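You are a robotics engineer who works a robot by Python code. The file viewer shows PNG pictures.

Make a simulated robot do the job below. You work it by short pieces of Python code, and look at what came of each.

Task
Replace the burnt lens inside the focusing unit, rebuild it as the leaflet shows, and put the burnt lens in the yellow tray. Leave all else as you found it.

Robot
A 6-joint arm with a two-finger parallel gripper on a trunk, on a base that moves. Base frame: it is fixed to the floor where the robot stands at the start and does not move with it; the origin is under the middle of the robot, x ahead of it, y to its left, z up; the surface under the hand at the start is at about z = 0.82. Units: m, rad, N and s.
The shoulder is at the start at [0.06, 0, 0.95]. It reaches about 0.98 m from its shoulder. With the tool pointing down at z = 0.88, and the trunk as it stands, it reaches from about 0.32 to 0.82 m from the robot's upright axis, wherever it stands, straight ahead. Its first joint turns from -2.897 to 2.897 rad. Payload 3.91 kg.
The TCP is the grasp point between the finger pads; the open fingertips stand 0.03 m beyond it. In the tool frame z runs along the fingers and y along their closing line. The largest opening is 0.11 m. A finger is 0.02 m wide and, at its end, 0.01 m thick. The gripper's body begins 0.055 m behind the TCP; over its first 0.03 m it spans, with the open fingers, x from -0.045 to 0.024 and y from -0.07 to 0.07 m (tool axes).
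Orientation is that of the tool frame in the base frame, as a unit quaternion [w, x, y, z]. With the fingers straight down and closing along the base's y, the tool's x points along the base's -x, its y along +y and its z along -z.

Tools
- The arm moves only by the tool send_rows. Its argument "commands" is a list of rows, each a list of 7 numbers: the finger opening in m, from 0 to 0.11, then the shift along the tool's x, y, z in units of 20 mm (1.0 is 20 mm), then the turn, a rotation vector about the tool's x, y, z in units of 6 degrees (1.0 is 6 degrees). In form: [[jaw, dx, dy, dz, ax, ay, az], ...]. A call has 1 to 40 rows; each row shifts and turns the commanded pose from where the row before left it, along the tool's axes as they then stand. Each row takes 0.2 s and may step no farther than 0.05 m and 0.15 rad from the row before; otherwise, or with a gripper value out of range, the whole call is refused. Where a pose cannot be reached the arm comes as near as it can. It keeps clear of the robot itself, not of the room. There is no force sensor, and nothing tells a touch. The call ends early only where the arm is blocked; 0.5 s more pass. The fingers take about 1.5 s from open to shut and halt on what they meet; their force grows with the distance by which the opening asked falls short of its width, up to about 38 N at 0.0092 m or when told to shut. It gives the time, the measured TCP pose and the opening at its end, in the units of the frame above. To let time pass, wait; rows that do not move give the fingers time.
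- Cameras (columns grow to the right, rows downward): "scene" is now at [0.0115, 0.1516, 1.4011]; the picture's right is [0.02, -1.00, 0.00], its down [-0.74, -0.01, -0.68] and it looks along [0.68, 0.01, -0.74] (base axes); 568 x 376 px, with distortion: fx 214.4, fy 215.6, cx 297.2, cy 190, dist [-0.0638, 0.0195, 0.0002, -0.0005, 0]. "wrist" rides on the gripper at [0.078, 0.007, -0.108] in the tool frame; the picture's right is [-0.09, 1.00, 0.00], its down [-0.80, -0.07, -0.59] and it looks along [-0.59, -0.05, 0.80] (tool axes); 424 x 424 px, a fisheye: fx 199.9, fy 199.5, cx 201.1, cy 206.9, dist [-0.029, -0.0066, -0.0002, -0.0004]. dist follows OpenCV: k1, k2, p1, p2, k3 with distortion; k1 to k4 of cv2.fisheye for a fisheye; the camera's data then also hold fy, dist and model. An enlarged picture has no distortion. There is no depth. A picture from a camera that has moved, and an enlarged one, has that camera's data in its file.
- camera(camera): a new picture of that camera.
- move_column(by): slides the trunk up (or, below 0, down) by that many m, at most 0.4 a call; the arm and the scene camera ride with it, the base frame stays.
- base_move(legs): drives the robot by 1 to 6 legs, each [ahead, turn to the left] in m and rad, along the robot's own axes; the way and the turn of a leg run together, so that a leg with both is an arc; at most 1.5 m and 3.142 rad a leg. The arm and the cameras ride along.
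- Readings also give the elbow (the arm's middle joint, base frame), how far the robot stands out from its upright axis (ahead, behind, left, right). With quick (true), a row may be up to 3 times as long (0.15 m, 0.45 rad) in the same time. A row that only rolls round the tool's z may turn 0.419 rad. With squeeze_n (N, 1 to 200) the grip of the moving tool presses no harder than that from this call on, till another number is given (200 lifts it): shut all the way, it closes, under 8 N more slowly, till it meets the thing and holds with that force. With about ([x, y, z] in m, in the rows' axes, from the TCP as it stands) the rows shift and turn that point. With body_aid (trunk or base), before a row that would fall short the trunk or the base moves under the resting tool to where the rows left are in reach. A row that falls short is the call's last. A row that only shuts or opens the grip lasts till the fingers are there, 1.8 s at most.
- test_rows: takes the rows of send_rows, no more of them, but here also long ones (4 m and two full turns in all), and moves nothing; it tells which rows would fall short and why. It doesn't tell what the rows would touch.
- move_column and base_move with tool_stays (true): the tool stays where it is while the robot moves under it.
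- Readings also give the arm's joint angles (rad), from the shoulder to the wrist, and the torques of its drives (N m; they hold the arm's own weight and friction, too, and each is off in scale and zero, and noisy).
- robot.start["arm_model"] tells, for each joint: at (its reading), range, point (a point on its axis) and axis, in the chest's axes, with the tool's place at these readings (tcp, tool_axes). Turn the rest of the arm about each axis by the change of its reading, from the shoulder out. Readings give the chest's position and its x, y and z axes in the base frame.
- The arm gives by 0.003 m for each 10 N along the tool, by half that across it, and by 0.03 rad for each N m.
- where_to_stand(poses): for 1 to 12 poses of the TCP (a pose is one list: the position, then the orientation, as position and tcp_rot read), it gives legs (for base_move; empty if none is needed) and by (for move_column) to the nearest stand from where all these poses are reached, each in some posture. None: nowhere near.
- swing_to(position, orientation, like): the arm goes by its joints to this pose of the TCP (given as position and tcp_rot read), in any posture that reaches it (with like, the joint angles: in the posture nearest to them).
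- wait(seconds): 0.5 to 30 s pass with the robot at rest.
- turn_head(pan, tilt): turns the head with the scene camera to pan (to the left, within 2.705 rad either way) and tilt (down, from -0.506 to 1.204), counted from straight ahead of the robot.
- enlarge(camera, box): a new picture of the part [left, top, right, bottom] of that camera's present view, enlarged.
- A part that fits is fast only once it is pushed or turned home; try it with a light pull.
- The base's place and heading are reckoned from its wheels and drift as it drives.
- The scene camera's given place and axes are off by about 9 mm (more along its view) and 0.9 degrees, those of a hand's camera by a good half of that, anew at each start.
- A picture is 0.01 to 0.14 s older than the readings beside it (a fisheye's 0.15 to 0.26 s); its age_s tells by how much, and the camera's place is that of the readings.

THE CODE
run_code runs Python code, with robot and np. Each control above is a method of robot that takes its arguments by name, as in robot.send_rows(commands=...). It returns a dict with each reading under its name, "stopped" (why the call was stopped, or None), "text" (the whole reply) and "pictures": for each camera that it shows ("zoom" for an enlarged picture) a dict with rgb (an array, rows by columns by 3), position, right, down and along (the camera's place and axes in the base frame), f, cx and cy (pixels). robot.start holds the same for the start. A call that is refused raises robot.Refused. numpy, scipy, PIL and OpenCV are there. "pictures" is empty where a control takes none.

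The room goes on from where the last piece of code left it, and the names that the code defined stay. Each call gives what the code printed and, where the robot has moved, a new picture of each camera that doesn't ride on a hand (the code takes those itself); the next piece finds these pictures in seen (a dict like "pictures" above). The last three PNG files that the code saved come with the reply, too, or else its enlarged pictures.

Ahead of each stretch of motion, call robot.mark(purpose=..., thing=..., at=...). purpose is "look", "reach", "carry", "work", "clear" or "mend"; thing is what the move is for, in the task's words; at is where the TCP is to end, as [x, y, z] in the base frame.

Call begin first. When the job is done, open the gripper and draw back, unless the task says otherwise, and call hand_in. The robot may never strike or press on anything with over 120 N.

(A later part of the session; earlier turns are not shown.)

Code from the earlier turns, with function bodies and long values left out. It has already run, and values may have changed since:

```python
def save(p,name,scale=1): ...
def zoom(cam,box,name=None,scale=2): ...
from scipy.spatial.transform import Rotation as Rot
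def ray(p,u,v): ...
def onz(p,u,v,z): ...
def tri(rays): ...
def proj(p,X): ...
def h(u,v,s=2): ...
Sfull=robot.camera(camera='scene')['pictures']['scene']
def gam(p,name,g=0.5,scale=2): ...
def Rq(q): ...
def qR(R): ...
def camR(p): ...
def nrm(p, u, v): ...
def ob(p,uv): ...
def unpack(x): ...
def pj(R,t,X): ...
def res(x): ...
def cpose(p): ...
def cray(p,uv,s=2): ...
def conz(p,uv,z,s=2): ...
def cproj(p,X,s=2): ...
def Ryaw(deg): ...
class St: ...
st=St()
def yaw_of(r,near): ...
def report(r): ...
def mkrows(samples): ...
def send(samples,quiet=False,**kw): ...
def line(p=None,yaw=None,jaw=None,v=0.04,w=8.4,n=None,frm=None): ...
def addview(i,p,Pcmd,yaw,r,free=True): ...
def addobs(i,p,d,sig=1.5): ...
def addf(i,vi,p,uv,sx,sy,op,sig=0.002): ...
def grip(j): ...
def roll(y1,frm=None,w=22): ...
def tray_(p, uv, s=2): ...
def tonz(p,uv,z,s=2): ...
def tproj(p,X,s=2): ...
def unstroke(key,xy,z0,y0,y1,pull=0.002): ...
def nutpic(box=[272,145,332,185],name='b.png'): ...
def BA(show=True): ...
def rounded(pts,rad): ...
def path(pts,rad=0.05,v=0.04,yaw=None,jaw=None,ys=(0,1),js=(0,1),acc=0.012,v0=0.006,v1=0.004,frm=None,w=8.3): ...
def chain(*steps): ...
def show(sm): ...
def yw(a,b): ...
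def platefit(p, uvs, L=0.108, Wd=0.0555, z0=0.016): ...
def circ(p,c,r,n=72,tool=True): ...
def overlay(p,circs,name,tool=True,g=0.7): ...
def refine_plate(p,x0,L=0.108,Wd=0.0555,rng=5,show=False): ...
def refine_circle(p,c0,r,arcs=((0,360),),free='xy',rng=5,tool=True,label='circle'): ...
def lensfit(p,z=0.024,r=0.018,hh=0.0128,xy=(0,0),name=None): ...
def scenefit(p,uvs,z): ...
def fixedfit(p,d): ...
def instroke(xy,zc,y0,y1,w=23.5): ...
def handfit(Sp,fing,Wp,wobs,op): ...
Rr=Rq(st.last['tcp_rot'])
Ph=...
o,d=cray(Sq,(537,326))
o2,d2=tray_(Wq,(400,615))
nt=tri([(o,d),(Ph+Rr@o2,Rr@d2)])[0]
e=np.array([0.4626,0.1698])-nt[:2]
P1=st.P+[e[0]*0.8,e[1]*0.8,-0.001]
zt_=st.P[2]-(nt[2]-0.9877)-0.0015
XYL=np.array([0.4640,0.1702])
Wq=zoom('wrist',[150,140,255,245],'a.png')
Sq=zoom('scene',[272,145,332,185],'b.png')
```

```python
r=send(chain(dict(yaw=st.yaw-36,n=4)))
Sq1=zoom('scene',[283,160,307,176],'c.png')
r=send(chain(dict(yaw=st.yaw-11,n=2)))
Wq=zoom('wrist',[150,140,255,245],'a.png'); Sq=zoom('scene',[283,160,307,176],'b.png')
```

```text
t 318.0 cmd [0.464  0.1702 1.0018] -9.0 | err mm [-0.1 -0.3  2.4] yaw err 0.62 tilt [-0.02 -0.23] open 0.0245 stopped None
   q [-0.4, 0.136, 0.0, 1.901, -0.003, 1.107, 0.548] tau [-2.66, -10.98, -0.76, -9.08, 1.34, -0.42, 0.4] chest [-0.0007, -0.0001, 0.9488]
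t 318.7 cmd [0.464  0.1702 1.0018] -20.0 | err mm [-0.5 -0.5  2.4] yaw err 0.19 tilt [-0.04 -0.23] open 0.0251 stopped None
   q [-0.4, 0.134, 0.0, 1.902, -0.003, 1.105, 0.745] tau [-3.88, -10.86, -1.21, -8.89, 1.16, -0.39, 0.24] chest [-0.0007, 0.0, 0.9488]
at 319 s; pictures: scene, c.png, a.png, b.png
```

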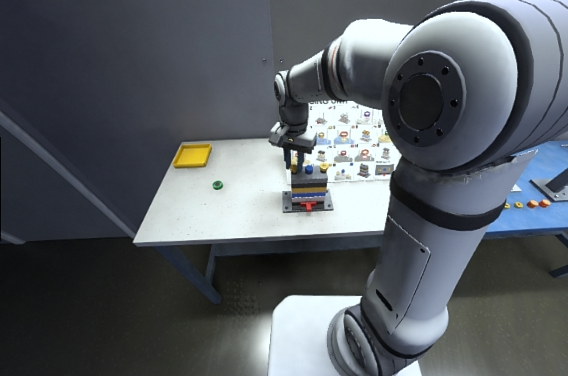

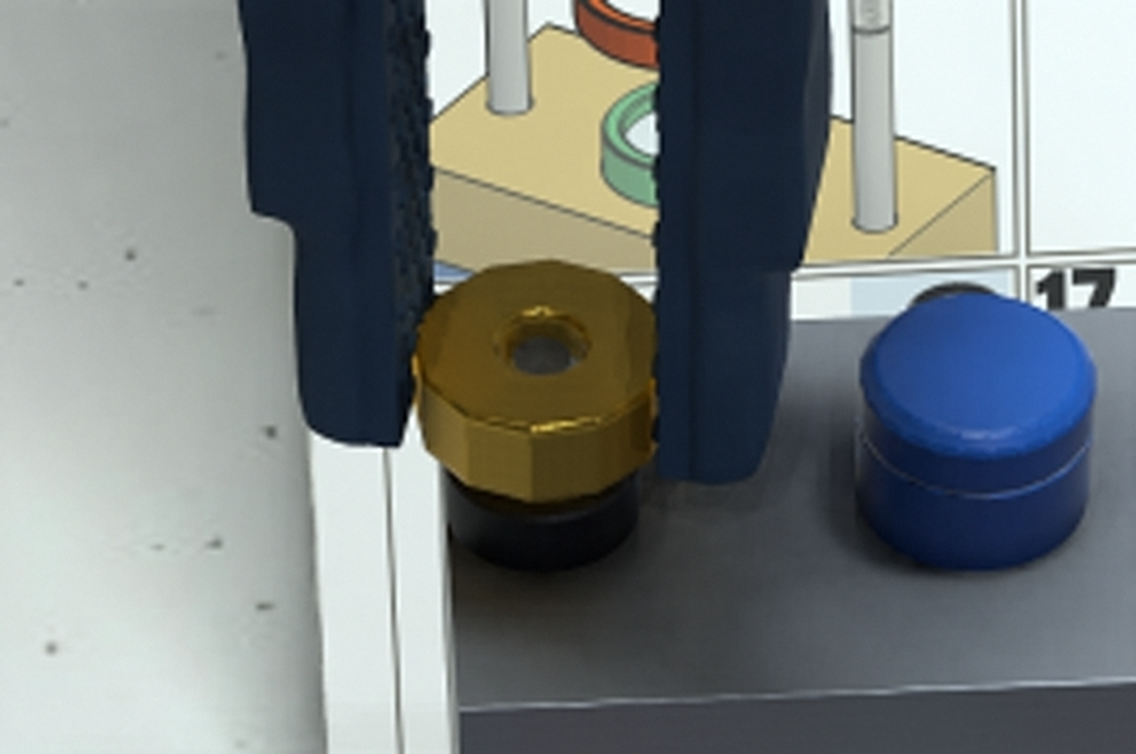

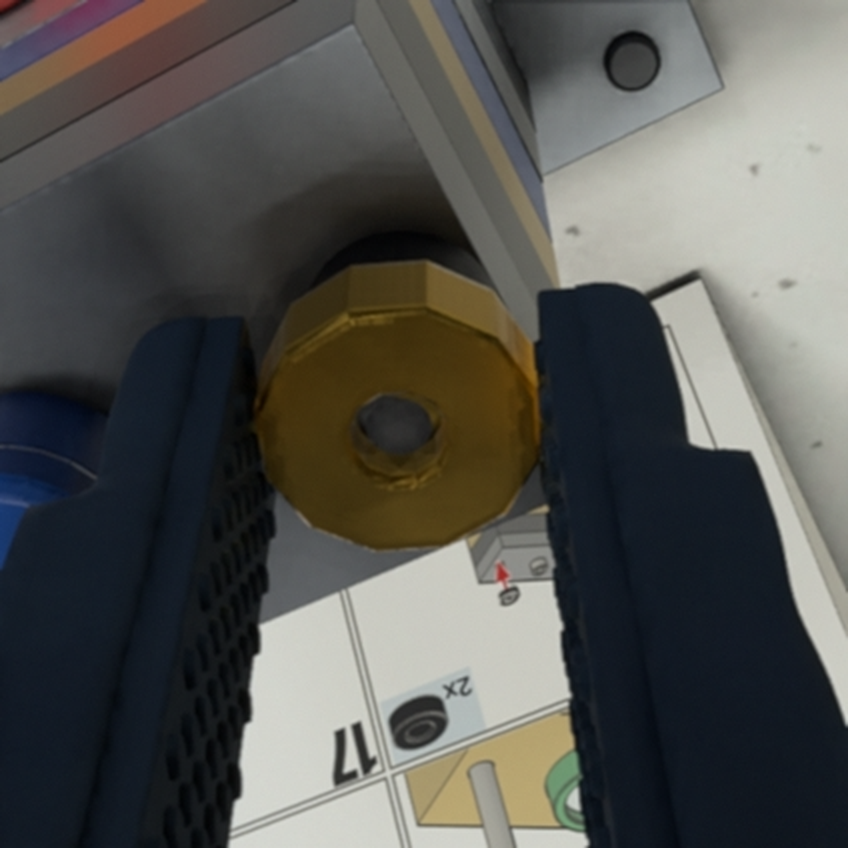

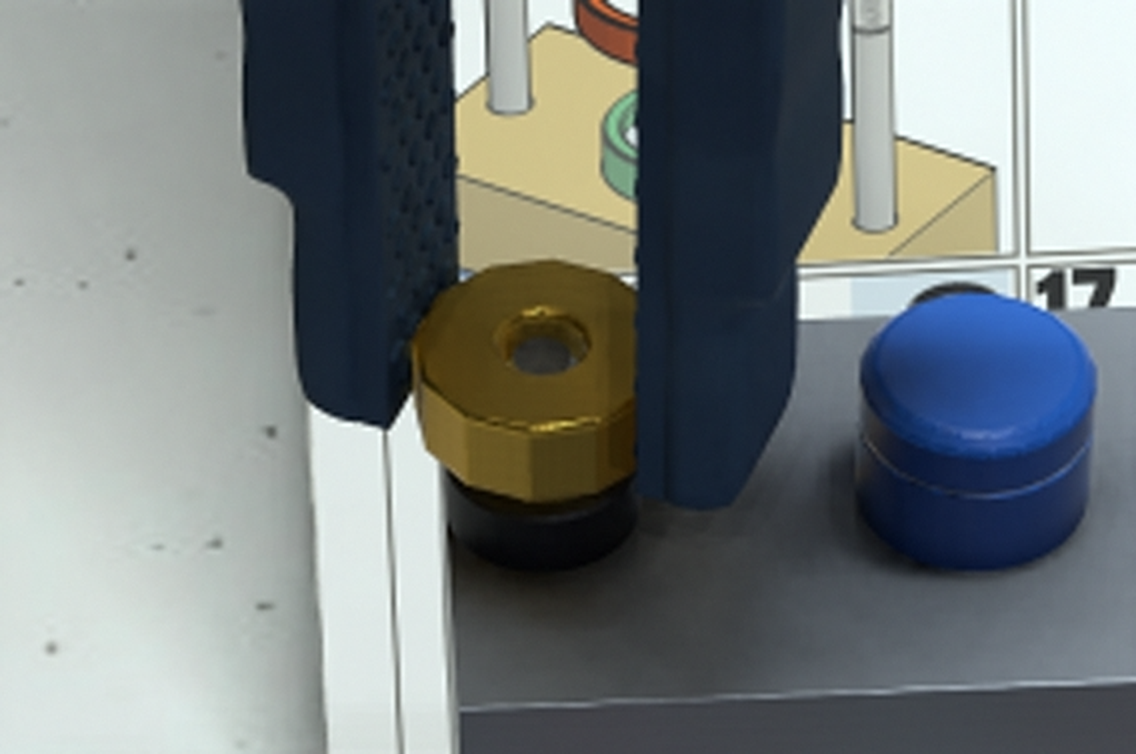

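```python
from scipy.spatial.transform import Slerp
st.R=Ryaw(st.yaw)
def Rlean(yaw,th):
    R=Ryaw(yaw)@Rot.from_euler('y',-th,degrees=True).as_matrix(); return R
def rowsR(sm,P=None,R=None):
    P=st.P.copy() if P is None else P; R=st.R if R is None else R; rows=[]
    for p,Rn,j in sm:
        rows.append([float(j),*map(float,R.T@(p-P)/0.02),*map(float,np.degrees(Rot.from_matrix(R.T@Rn).as_rotvec())/6)]); P=p; R=Rn
    return [[0.0 if abs(v)<1e-8 else v for v in r] for r in rows]
def pathR(pts,R1,frm=None,**kw):
    P,R,J=frm if frm else (st.P,st.R,st.jaw)
    ang=np.degrees(Rot.from_matrix(R.T@R1).magnitude()); sl=Slerp([0,1],Rot.from_matrix([R,R1]))
    return [(p,sl(min(1,y/ang)).as_matrix() if ang>1e-6 else R,j) for p,y,j in path(pts,yaw=ang,frm=(P,0.,J),**kw)]
def sendR(sm,**kw):
    r=robot.send_rows(commands=rowsR(sm),**kw); st.P,st.R,st.jaw=sm[-1]; st.last=r
    print('t',r['t'],'cmd',st.P,'err mm',np.round((np.array(r['position'])-st.P)*1000,1),'rot err',np.round(np.degrees(Rot.from_matrix(st.R.T@Rq(r['tcp_rot'])).as_rotvec()),2),'open',r['opening'],r['stopped']); print('  q',r['joint angles'],'tau',r['joint torques'],r['chest position'])
    if r['stopped']: print(r['text']); raise RuntimeError('stopped')
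    return r
OL=np.array([0.5308,0.4567]); TT=np.array([0.676,0.592]); YW=44.
rh=np.array([np.cos(np.radians(YW)),np.sin(np.radians(YW)),0])
for th in (26,30,34):
    RL=Rlean(YW,th); print(th,RL[:,2])
    tcp=lambda xy,zf: np.r_[xy,zf+0.0025+0.01*np.sin(np.radians(th))+0.001]+0.003*rh-0.03*RL[:,2]
    A=tcp(OL,0.819); B=tcp(TT,0.822)
    s1=pathR([[*st.P[:2],1.04],[*A[:2],1.04],A],RL,rad=[0.02,0.14],ys=(0.1,0.7),jaw=0.05)
    s2=pathR([[*A[:2],0.90],[*B[:2],0.90],B],RL,frm=s1[-1],rad=0.025)
    t_=robot.test_rows(commands=rowsR(s1+s2)); print(len(s1+s2),t_['text'][:400])
```

```text
26 [ 0.3153  0.3045 -0.8988]
26 every row is in reach
30 [ 0.3597  0.3473 -0.866 ]
26 every row is in reach
34 [ 0.4022  0.3884 -0.829 ]
26 every row is in reach
at 319 s; pictures: scene
```

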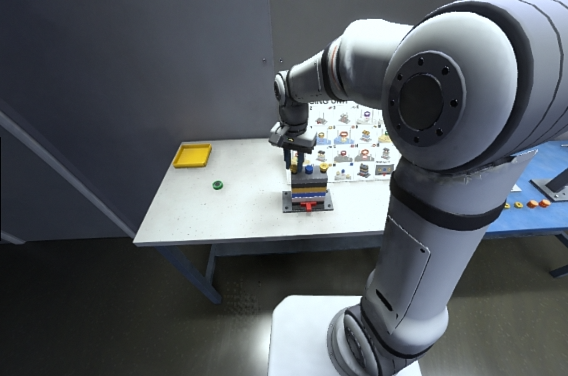

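```python
th=28; RL=Rlean(YW,th)
tcp=lambda xy,zf: np.r_[xy,zf+0.0025+0.01*np.sin(np.radians(th))+0.001]+0.003*rh-0.03*RL[:,2]
A=tcp(OL,0.819)+[0.001,0,-0.0005]
robot.mark(purpose='clear',thing='left thumb nut',at=[float(st.P[0]),float(st.P[1]),1.04])
send(chain(dict(jaw=0.036))); st.R=Ryaw(st.yaw)
robot.mark(purpose='reach',thing='burnt lens',at=A.tolist())
sendR(pathR([[*st.P[:2],1.045],[*A[:2],1.045],A],RL,rad=[0.02,0.14],ys=(0.12,0.72),jaw=0.052,js=(0.2,0.6),v1=0.002,w=7))
Wq=zoom('wrist',[130,110,280,260],'a.png'); Sq=zoom('scene',[190,160,250,200],'b.png')
rd=np.array(st.last['position']); Rr=Rq(st.last['tcp_rot'])
print('lens predicted',tproj(Wq,Rr.T@(np.r_[OL,0.833]-rd)))
```

```text
t 320.0 cmd [0.464  0.1702 1.0018] -20.0 | err mm [-0.8  0.5  0.4] yaw err 0.19 tilt [ 0.09 -0.13] open 0.0358 stopped None
   q [-0.401, 0.134, 0.0, 1.908, -0.003, 1.101, 0.749] tau [-1.3, -10.92, -1.42, -8.8, 0.02, 0.06, 0.06] chest [-0.0007, 0.0003, 0.9488]
t 324.0 cmd [0.5238 0.449  0.8532] err mm [ 1.2 -0.7 -0.4] rot err [-0.02  0.39  0.23] open 0.0522 None
  q [-0.77, 0.592, 0.0, 1.733, -0.002, 0.333, 0.005] tau [-1.35, -18.66, -1.05, -7.94, 0.17, -0.72, 0.07] [-0.0006, 0.0003, 0.9488]
lens predicted [405.6367 487.8716]
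at 324 s; pictures: scene, a.png, b.png
```

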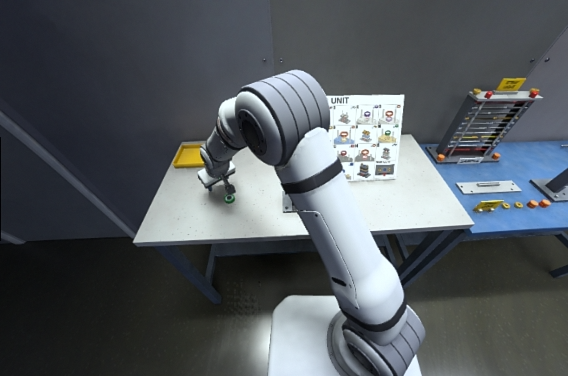

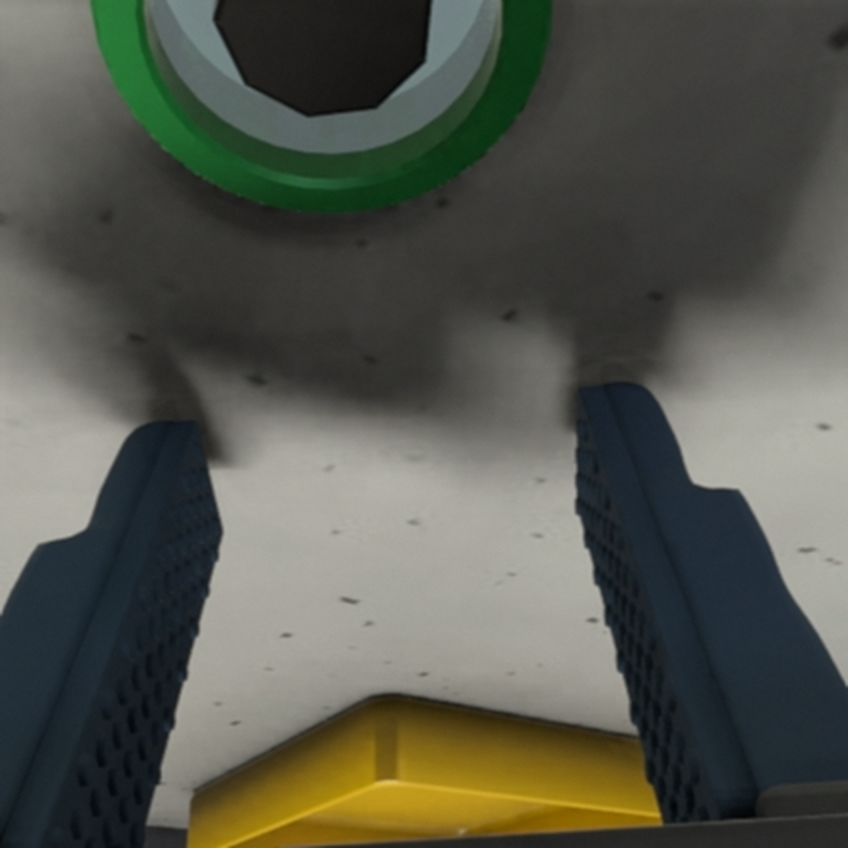

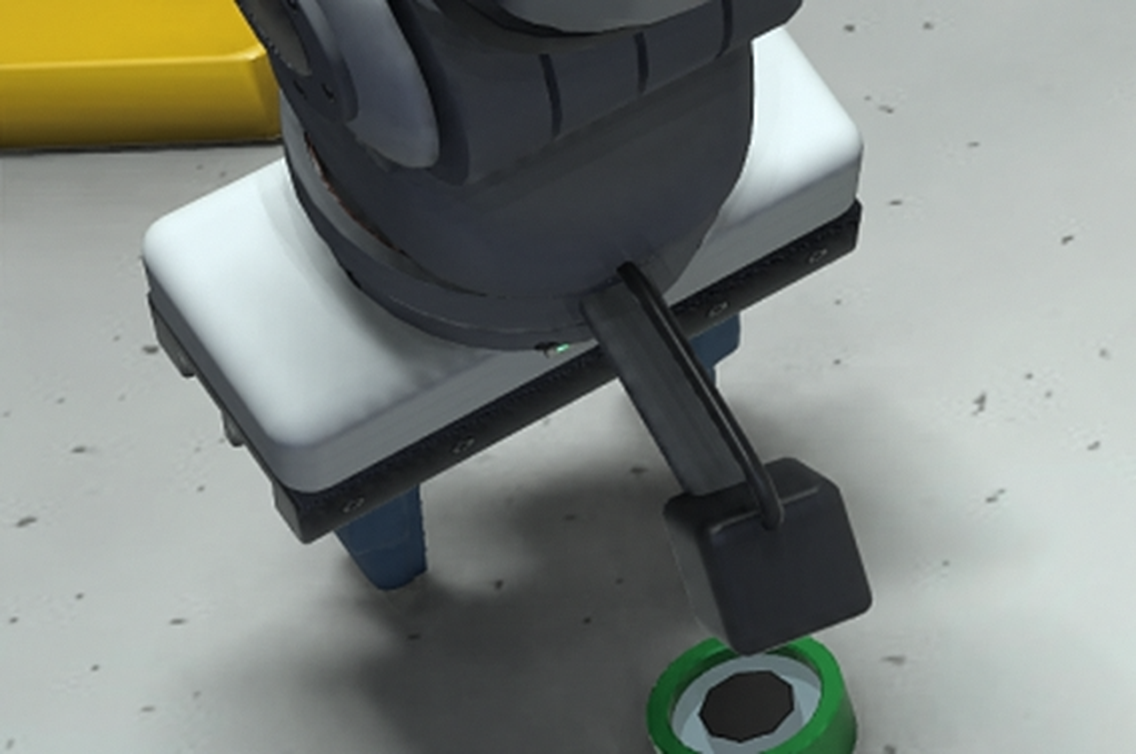

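```python
Wf=robot.camera(camera='wrist')['pictures']['wrist']; save(Wf,'a.png',2)
Sq=zoom('scene',[205,180,255,213],'b.png'); Wq=zoom('wrist',[130,40,270,180],'c.png')
print('was (scene px 217,185)',conz(Sfull,(217.5,184),0.833,1))
print('now (scene px)',conz(Sfull,(229.5,198),0.833,1))
print('camera',cpose(Wq)[1])
```

```text
was (scene px 217,185) [0.5272 0.4557 0.833 ]
now (scene px) [0.4622 0.3951 0.833 ]
camera [0.4407 0.3798 0.9039]
at 324 s; pictures: a.png, b.png, c.png
```

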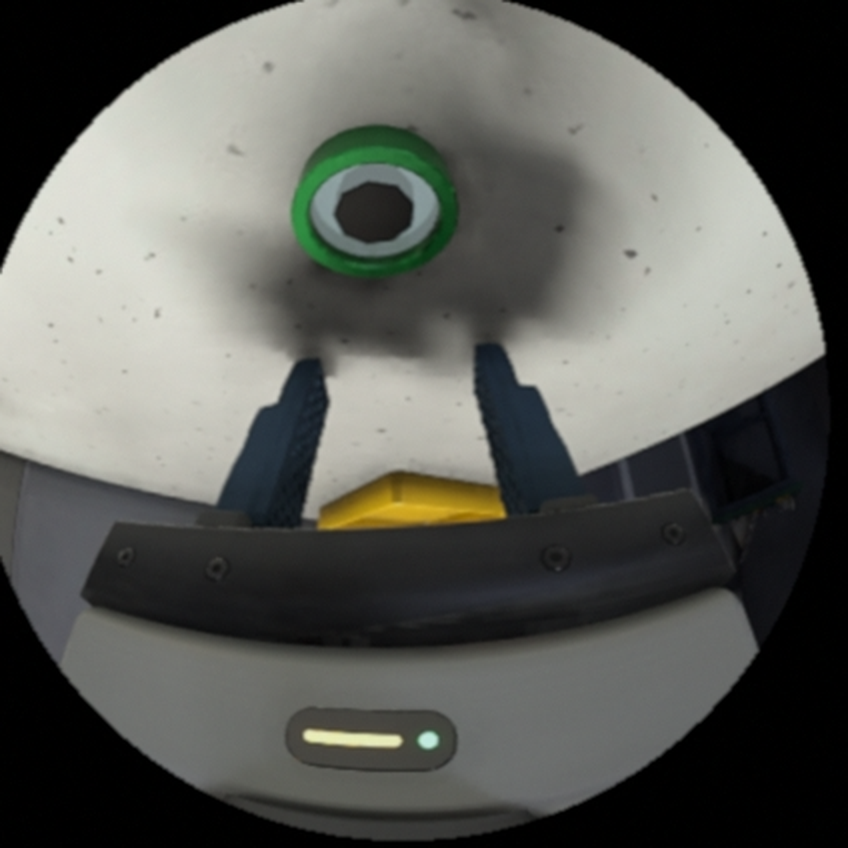

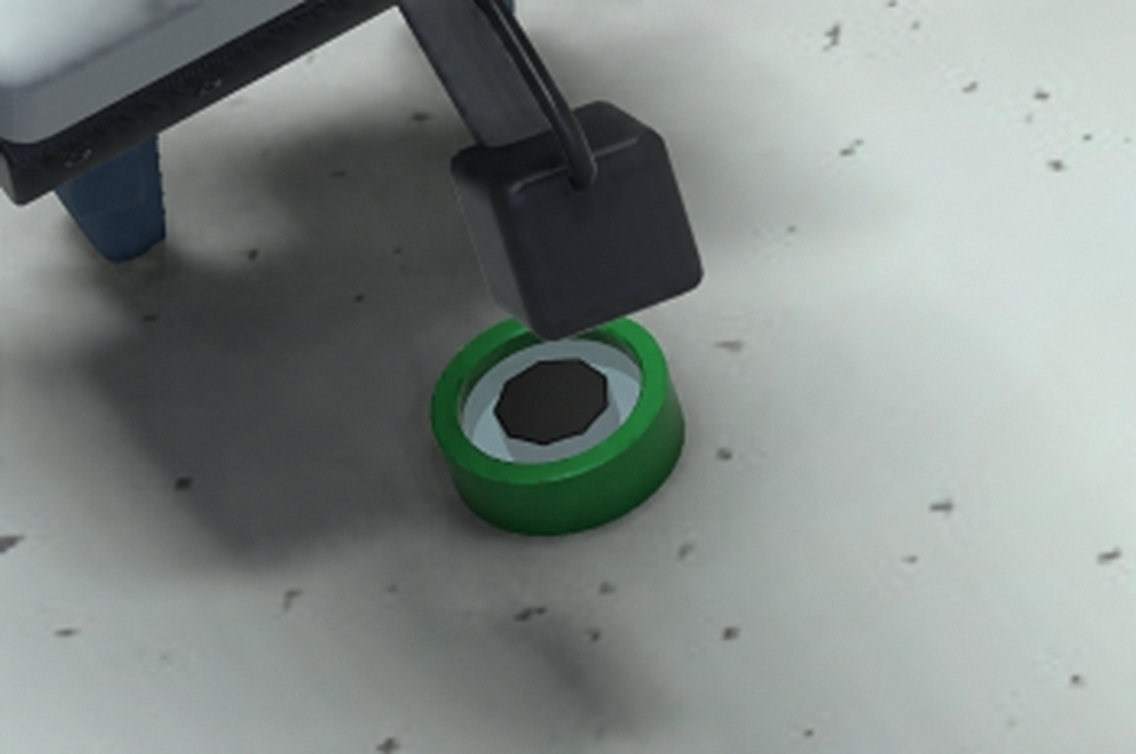

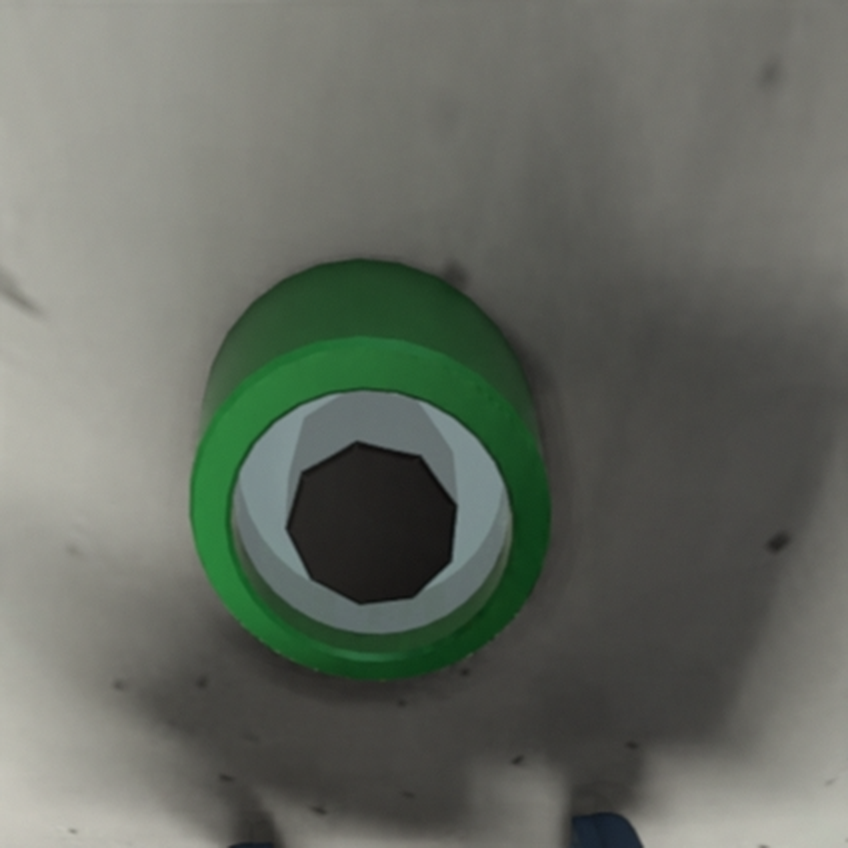

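```python
lw=refine_circle(Wq,conz(Wq,(370,515),0.833),0.0175,arcs=((-40,130),),free='xy',tool=False,rng=8,label='lens by wrist')
ls=refine_circle(Sq,conz(Sq,(551,398),0.833),0.0175,arcs=((60,120),(150,290)),free='xy',tool=False,label='lens by scene')
print(tri([cray(Wq,(370,515)),cray(Sq,(551,398))]))
OL=lw[:2].copy()
A=tcp(OL,0.819)+(st.P-np.array(st.last['position']))*[0.5,0.5,0]
robot.mark(purpose='mend',thing='burnt lens',at=A.tolist())
sendR(pathR([st.P+[0,0,0.025],A+[0,0,0.025],A+[0,0,0.017]],RL,rad=[0.015,0.006],v=0.025,acc=0.006,v0=0.003,v1=0.002,jaw=0.058))
Wq=zoom('wrist',[130,110,280,260],'a.png')
lw=refine_circle(Wq,[*OL,0.833],0.0175,arcs=((-20,110),),free='xy',tool=False,rng=10,label='lens by wrist')
overlay(Wq,[(lw[:3],0.0175,'white')],'a.png',False)
print('lens top in tool',Rq(st.last['tcp_rot']).T@(lw[:3]-np.array(st.last['position'])))
```

```text
lens by wrist [478.79 407.5  833.    17.5 ] med res 0.92
lens by scene [464.9  397.58 833.    17.5 ] med res 0.42
(array([0.5054, 0.4224, 0.7837]), [np.float64(0.003512041957275116), np.float64(0.003512041957275241)])
t 326.5 cmd [0.4702 0.4001 0.8707] err mm [-0.2  0.5  0.1] rot err [ 0.05 -0.05 -0.21] open 0.0633 None
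  q [-0.775, 0.422, 0.0, 1.977, -0.016, 0.251, 0.017] tau [-1.29, -14.95, -0.52, -7.44, 0.1, -0.65, 0.12] [-0.0007, 0.0003, 0.9488]
lens by wrist [479.63 406.97 833.    17.5 ] med res 0.17
lens top in tool [ 0.0078 -0.0021  0.0387]
at 327 s; pictures: scene, a.png
```

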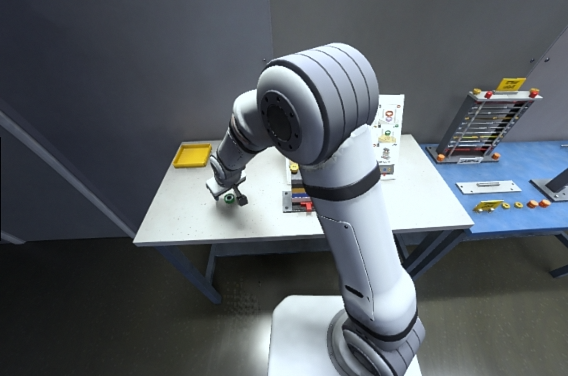

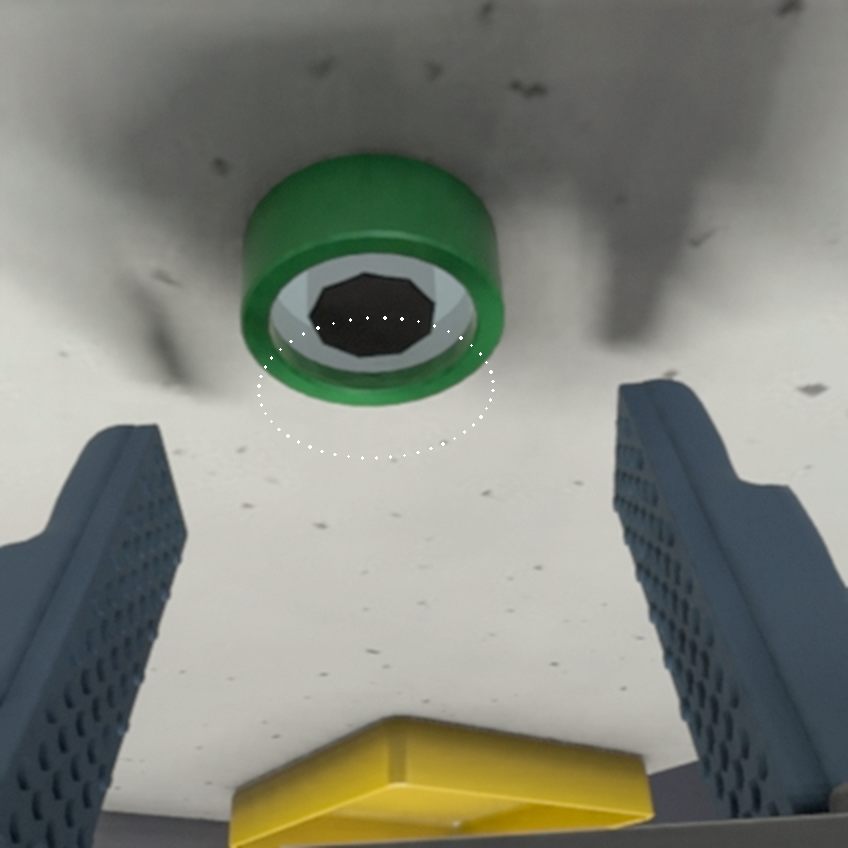

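```python
print(Rq(st.last['tcp_rot']).T@camR(Wq)); 
c0=conz(Wq,(373,319),0.833); print(c0)
lw=refine_circle(Wq,c0,0.0175,arcs=((-50,140),),free='xy',tool=False,rng=5,label='lens by wrist')
overlay(Wq,[(lw[:3],0.0175,'white'),(lw[:3]-[0,0,0.014],0.0175,'cyan')],'a.png',False)
Sq=zoom('scene',[205,180,255,213],'b.png')
print('lens top in tool',Rq(st.last['tcp_rot']).T@(lw[:3]-np.array(st.last['position'])))
```

```text
[[-0.0881 -0.8011 -0.5921]
 [ 0.996  -0.0709 -0.0523]
 [-0.0001 -0.5943  0.8042]]
[0.4664 0.3959 0.833 ]
lens by wrist [468.28 397.4  833.    17.5 ] med res 0.24
lens top in tool [ 0.0208 -0.001   0.0317]
at 327 s; pictures: a.png, b.png
```

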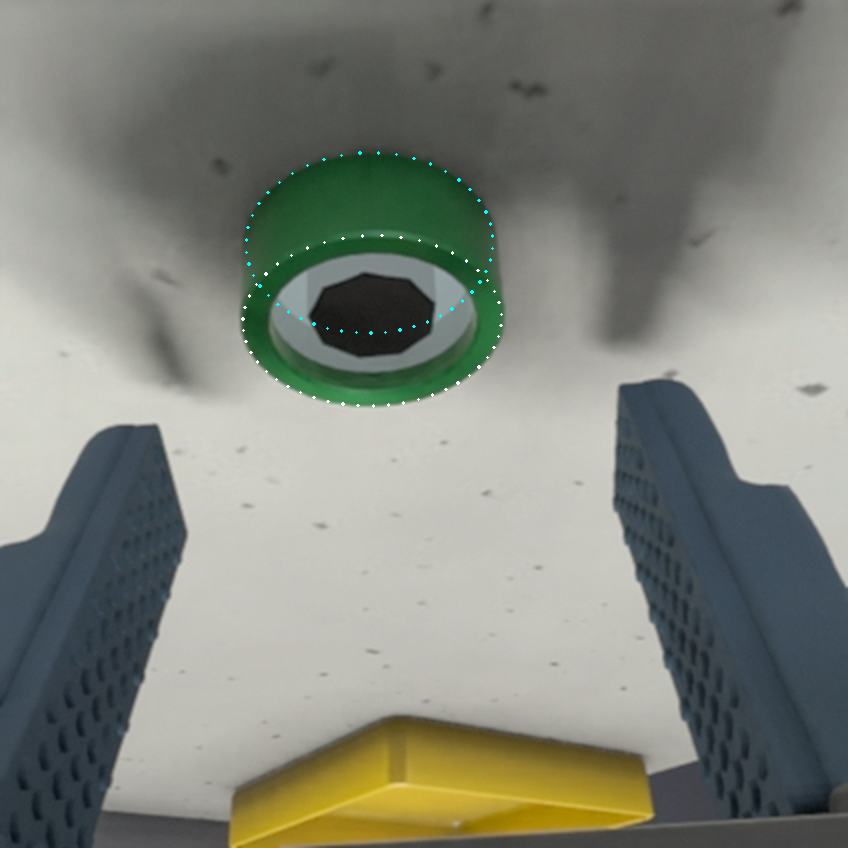

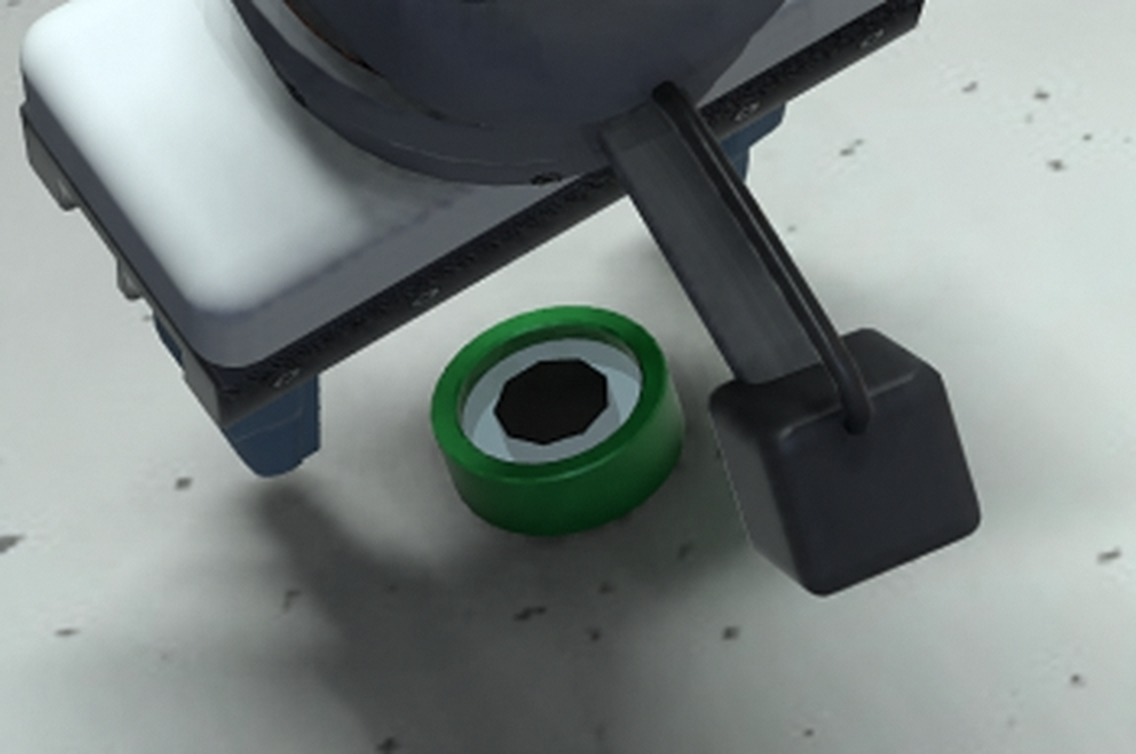

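```python
OL=np.array([0.4675,0.3970]); A=tcp(OL,0.819)
sendR(pathR([A+[0,0,0.017],A],RL,rad=0.008,v=0.008,acc=0.003,v0=0.002,v1=0.0015,frm=(st.P,st.R,0.055)))
Wq=zoom('wrist',[130,110,280,260])
lw=refine_circle(Wq,[*OL,0.833],0.0175,arcs=((-50,140),),free='xy',tool=False,rng=8,label='lens by wrist')
overlay(Wq,[(lw[:3],0.0175,'white'),(lw[:3]-[0,0,0.014],0.0175,'cyan')],'a.png',False)
print('lens top in tool',Rq(st.last['tcp_rot']).T@(lw[:3]-np.array(st.last['position'])))
```

```text
t 328.0 cmd [0.4595 0.3893 0.8537] err mm [-1.5 -0.2 -0.3] rot err [ 0.11 -0.16 -0.11] open 0.0553 None
  q [-0.775, 0.422, 0.0, 2.039, -0.019, 0.19, 0.021] tau [-1.49, -15.09, -0.94, -6.77, 0.18, -0.81, 0.06] [-0.0006, 0.0003, 0.9488]
lens by wrist [467.65 396.56 833.    17.5 ] med res 0.21
lens top in tool [-0.0011 -0.0013  0.0237]
at 328 s; pictures: scene, a.png
```

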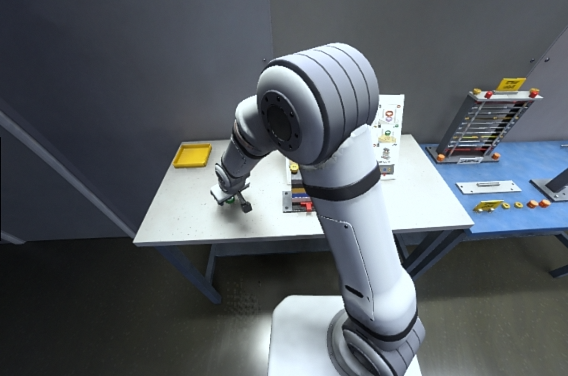

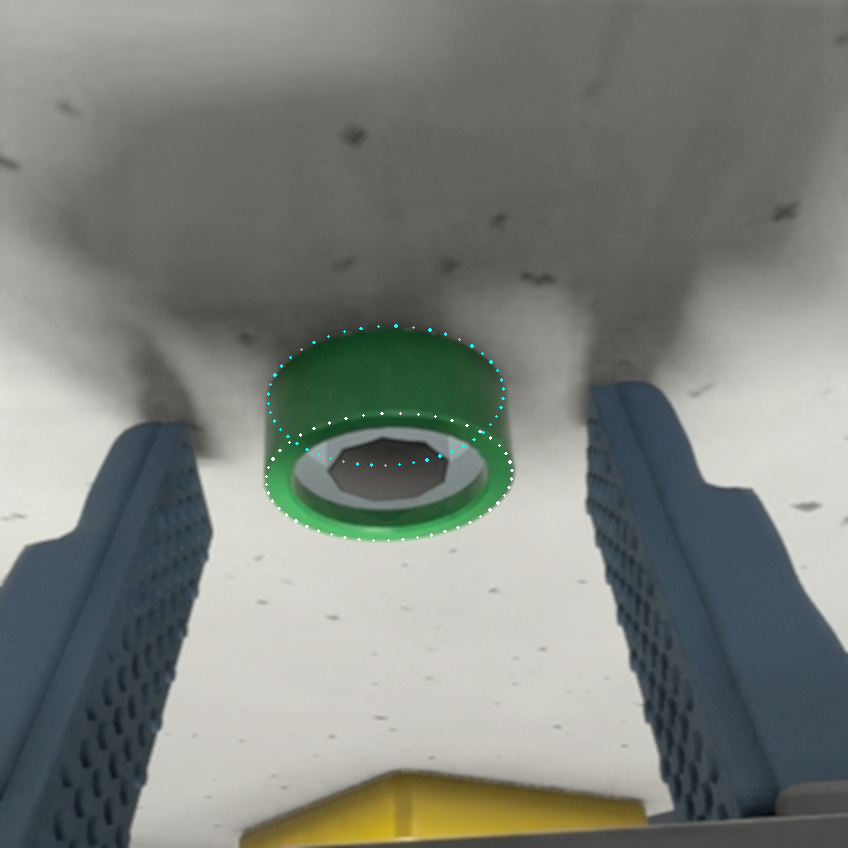

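```python
r=sendR([(st.P,st.R,0.0)]*2,squeeze_n=16)
assert 0.033<r['opening']<0.038
B=tcp(TT,0.822)
sm=pathR([[*st.P[:2],0.912],[*B[:2],0.912],B+[0,0,0.008]],RL,rad=[0.03,0.025],v=0.028,acc=0.006,v0=0.003,v1=0.002)
print(robot.test_rows(commands=rowsR(sm))['text'])
robot.mark(purpose='carry',thing='burnt lens',at=B.tolist())
sendR(sm)
Wq=zoom('wrist',[110,90,300,280],'a.png'); Sq=zoom('scene',[160,130,230,177],'b.png')
```

```text
t 329.8 cmd [0.4595 0.3893 0.8537] err mm [-1.3 -0.1  0.1] rot err [ 0.11 -0.16 -0.11] open 0.0346 None
  q [-0.775, 0.422, 0.0, 2.039, -0.017, 0.19, 0.019] tau [-1.46, -14.7, -0.84, -6.85, 0.15, -0.58, 0.09] [-0.0008, 0.0002, 0.9488]
every row is in reach
t 333.8 cmd [0.668  0.5843 0.8647] err mm [-1.5  1.1  1.3] rot err [-0.12  0.03 -0.27] open 0.0346 None
  q [-0.766, 1.121, 0.0, 0.668, 0.0, 0.862, -0.003] tau [-1.03, -25.42, -0.73, -9.68, 0.02, -0.68, 0.09] [-0.0005, 0.0004, 0.9488]
at 334 s; pictures: scene, a.png, b.png
```

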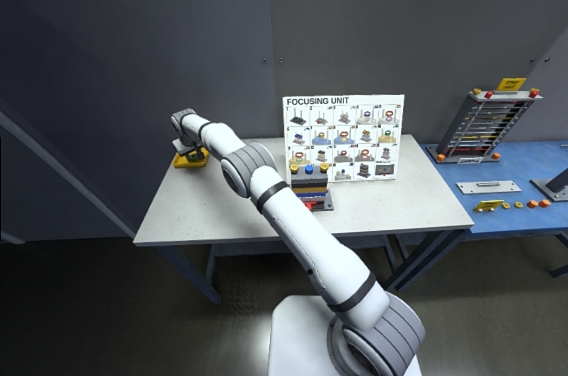

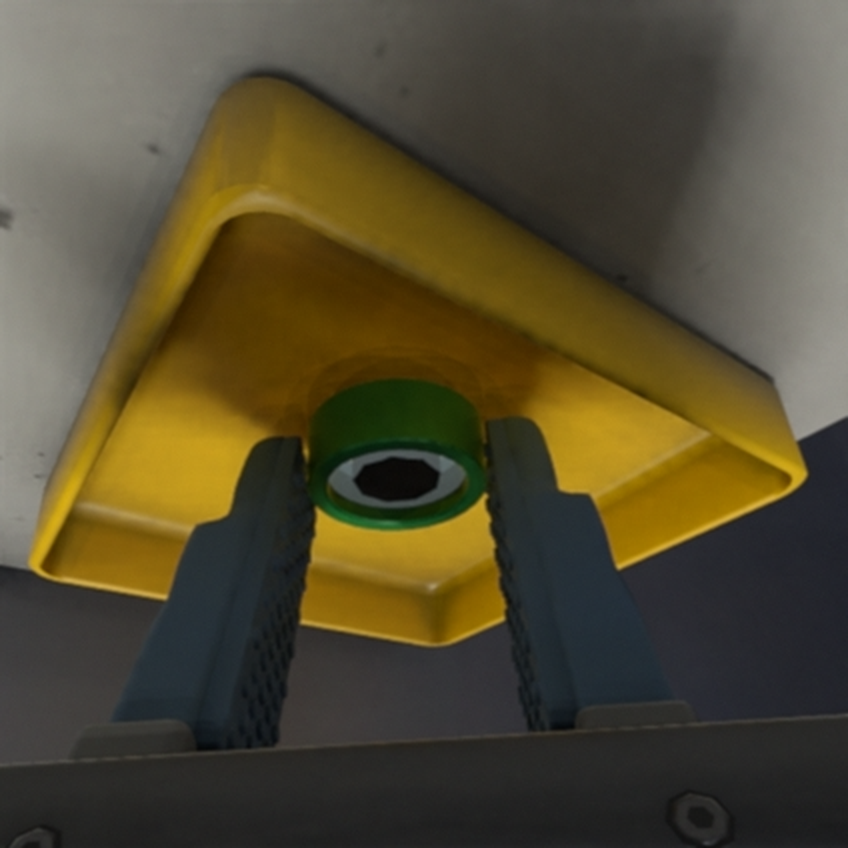

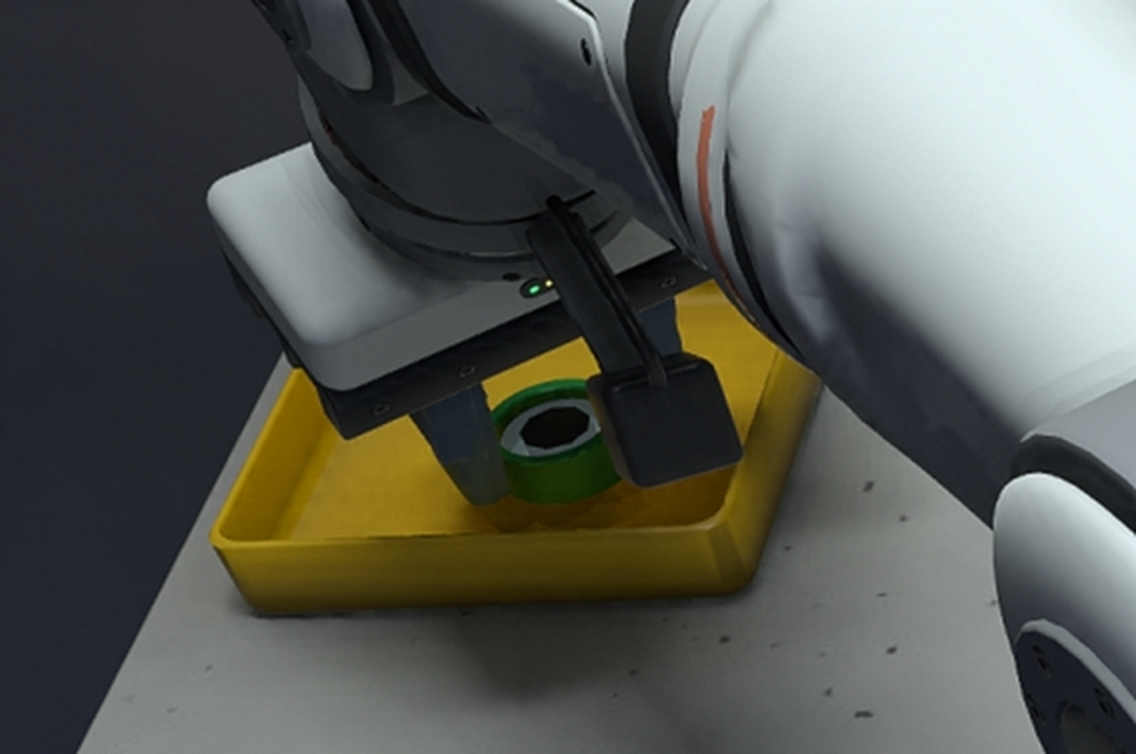

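```python
r=sendR([(st.P-[0,0,dz],st.R,0.0) for dz in (0.002,0.0045,0.0065,0.008,0.008)])
if r['joint torques'][1]<-24.3:
    r=sendR([(st.P-[0,0,dz],st.R,0.0) for dz in (0.001,0.002,0.002)])
Wq=zoom('wrist',[150,140,255,245],'a.png'); Sq=zoom('scene',[175,145,217,173],'b.png')
```

```text
t 334.8 cmd [0.668  0.5843 0.8567] err mm [-0.8  1.9  1.4] rot err [ 0.01 -0.2  -0.09] open 0.0346 None
  q [-0.768, 1.124, 0.0, 0.681, 0.0, 0.843, -0.003] tau [-1.55, -23.45, -0.71, -8.16, 0.11, -0.32, 0.07] [-0.0008, 0.0002, 0.9489]
at 335 s; pictures: scene, a.png, b.png
```

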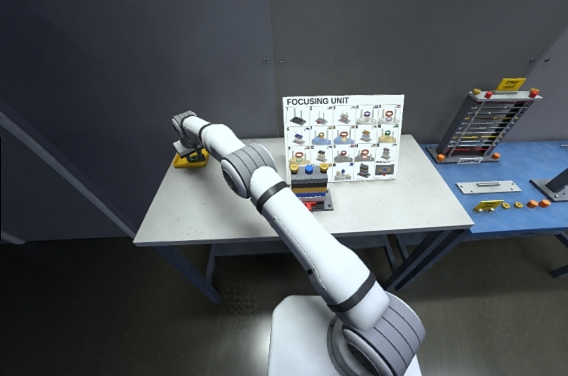

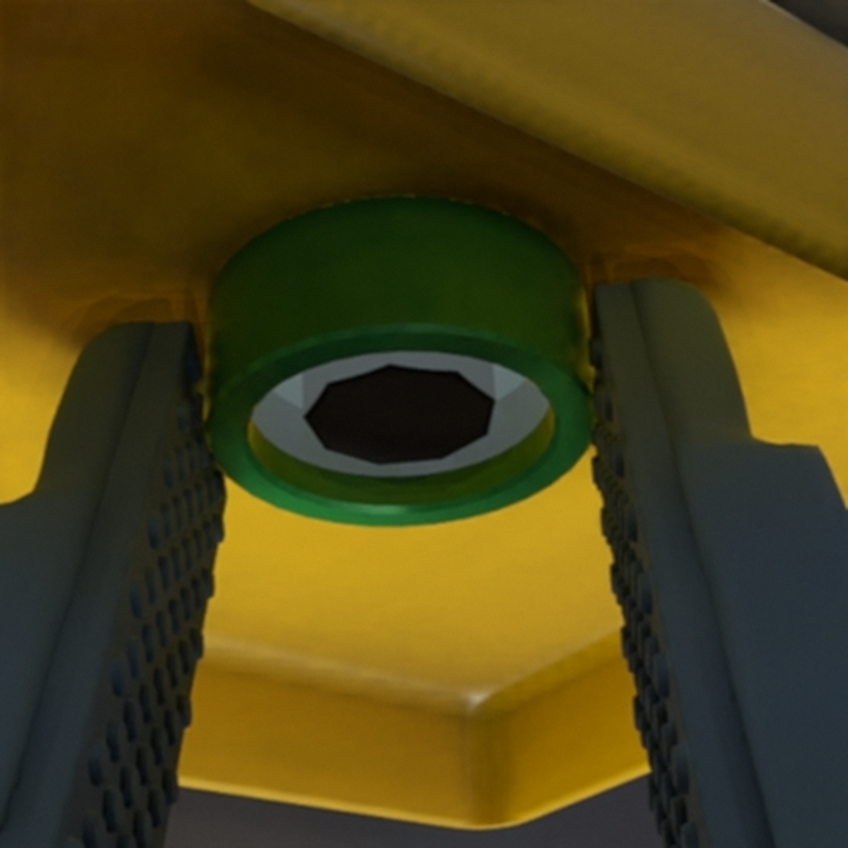

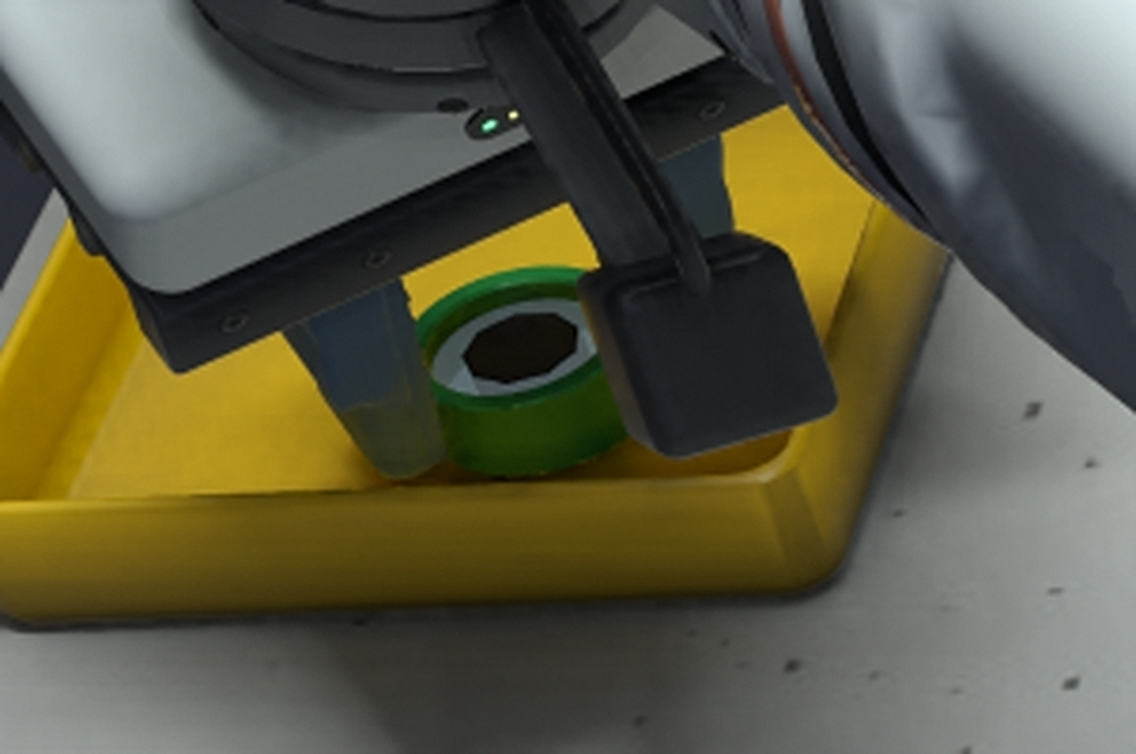

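```python
E=np.array([0.43,0.24,1.15])
robot.mark(purpose='clear',thing='burnt lens',at=E.tolist())
sendR([(st.P,st.R,0.05)])
sm=pathR([st.P+[-0.012,-0.012,0.075],[0.56,0.45,1.12],E],Ryaw(20),rad=[0.03,0.1],ys=(0.25,1.0),v=0.035,acc=0.008,v0=0.004,v1=0.003)
sm=[(p,R,0.05 if p[2]<0.93 else 0.11) for p,R,j in sm]
print(robot.test_rows(commands=rowsR(sm))['text'])
sendR(sm,squeeze_n=200)
F1=zoom('scene',[264,158,354,218],'a.png'); F2=zoom('scene',[160,130,230,177],'b.png'); F3=zoom('wrist',[95,85,235,225],'c.png')
```

```text
t 335.6 cmd [0.668  0.5843 0.8567] err mm [-2.   1.5 -0.3] rot err [ 0.01 -0.2  -0.09] open 0.0498 None
  q [-0.768, 1.126, 0.0, 0.682, 0.0, 0.841, -0.003] tau [-1.33, -25.31, -0.94, -9.73, 0.05, -0.69, 0.09] [-0.0006, 0.0003, 0.9488]
every row is in reach
t 340.1 cmd [0.43 0.24 1.15] err mm [-1.9  0.8  0.8] rot err [ 0.04 -0.23 -0.15] open 0.1099 None
  q [-0.578, 0.073, 0.0, 1.573, -0.002, 1.494, 0.227] tau [-1.97, -10.82, -0.82, -8.85, -0.02, 0.08, 0.11] [-0.0007, 0.0003, 0.9488]
at 340 s; pictures: scene, a.png, b.png, c.png
```

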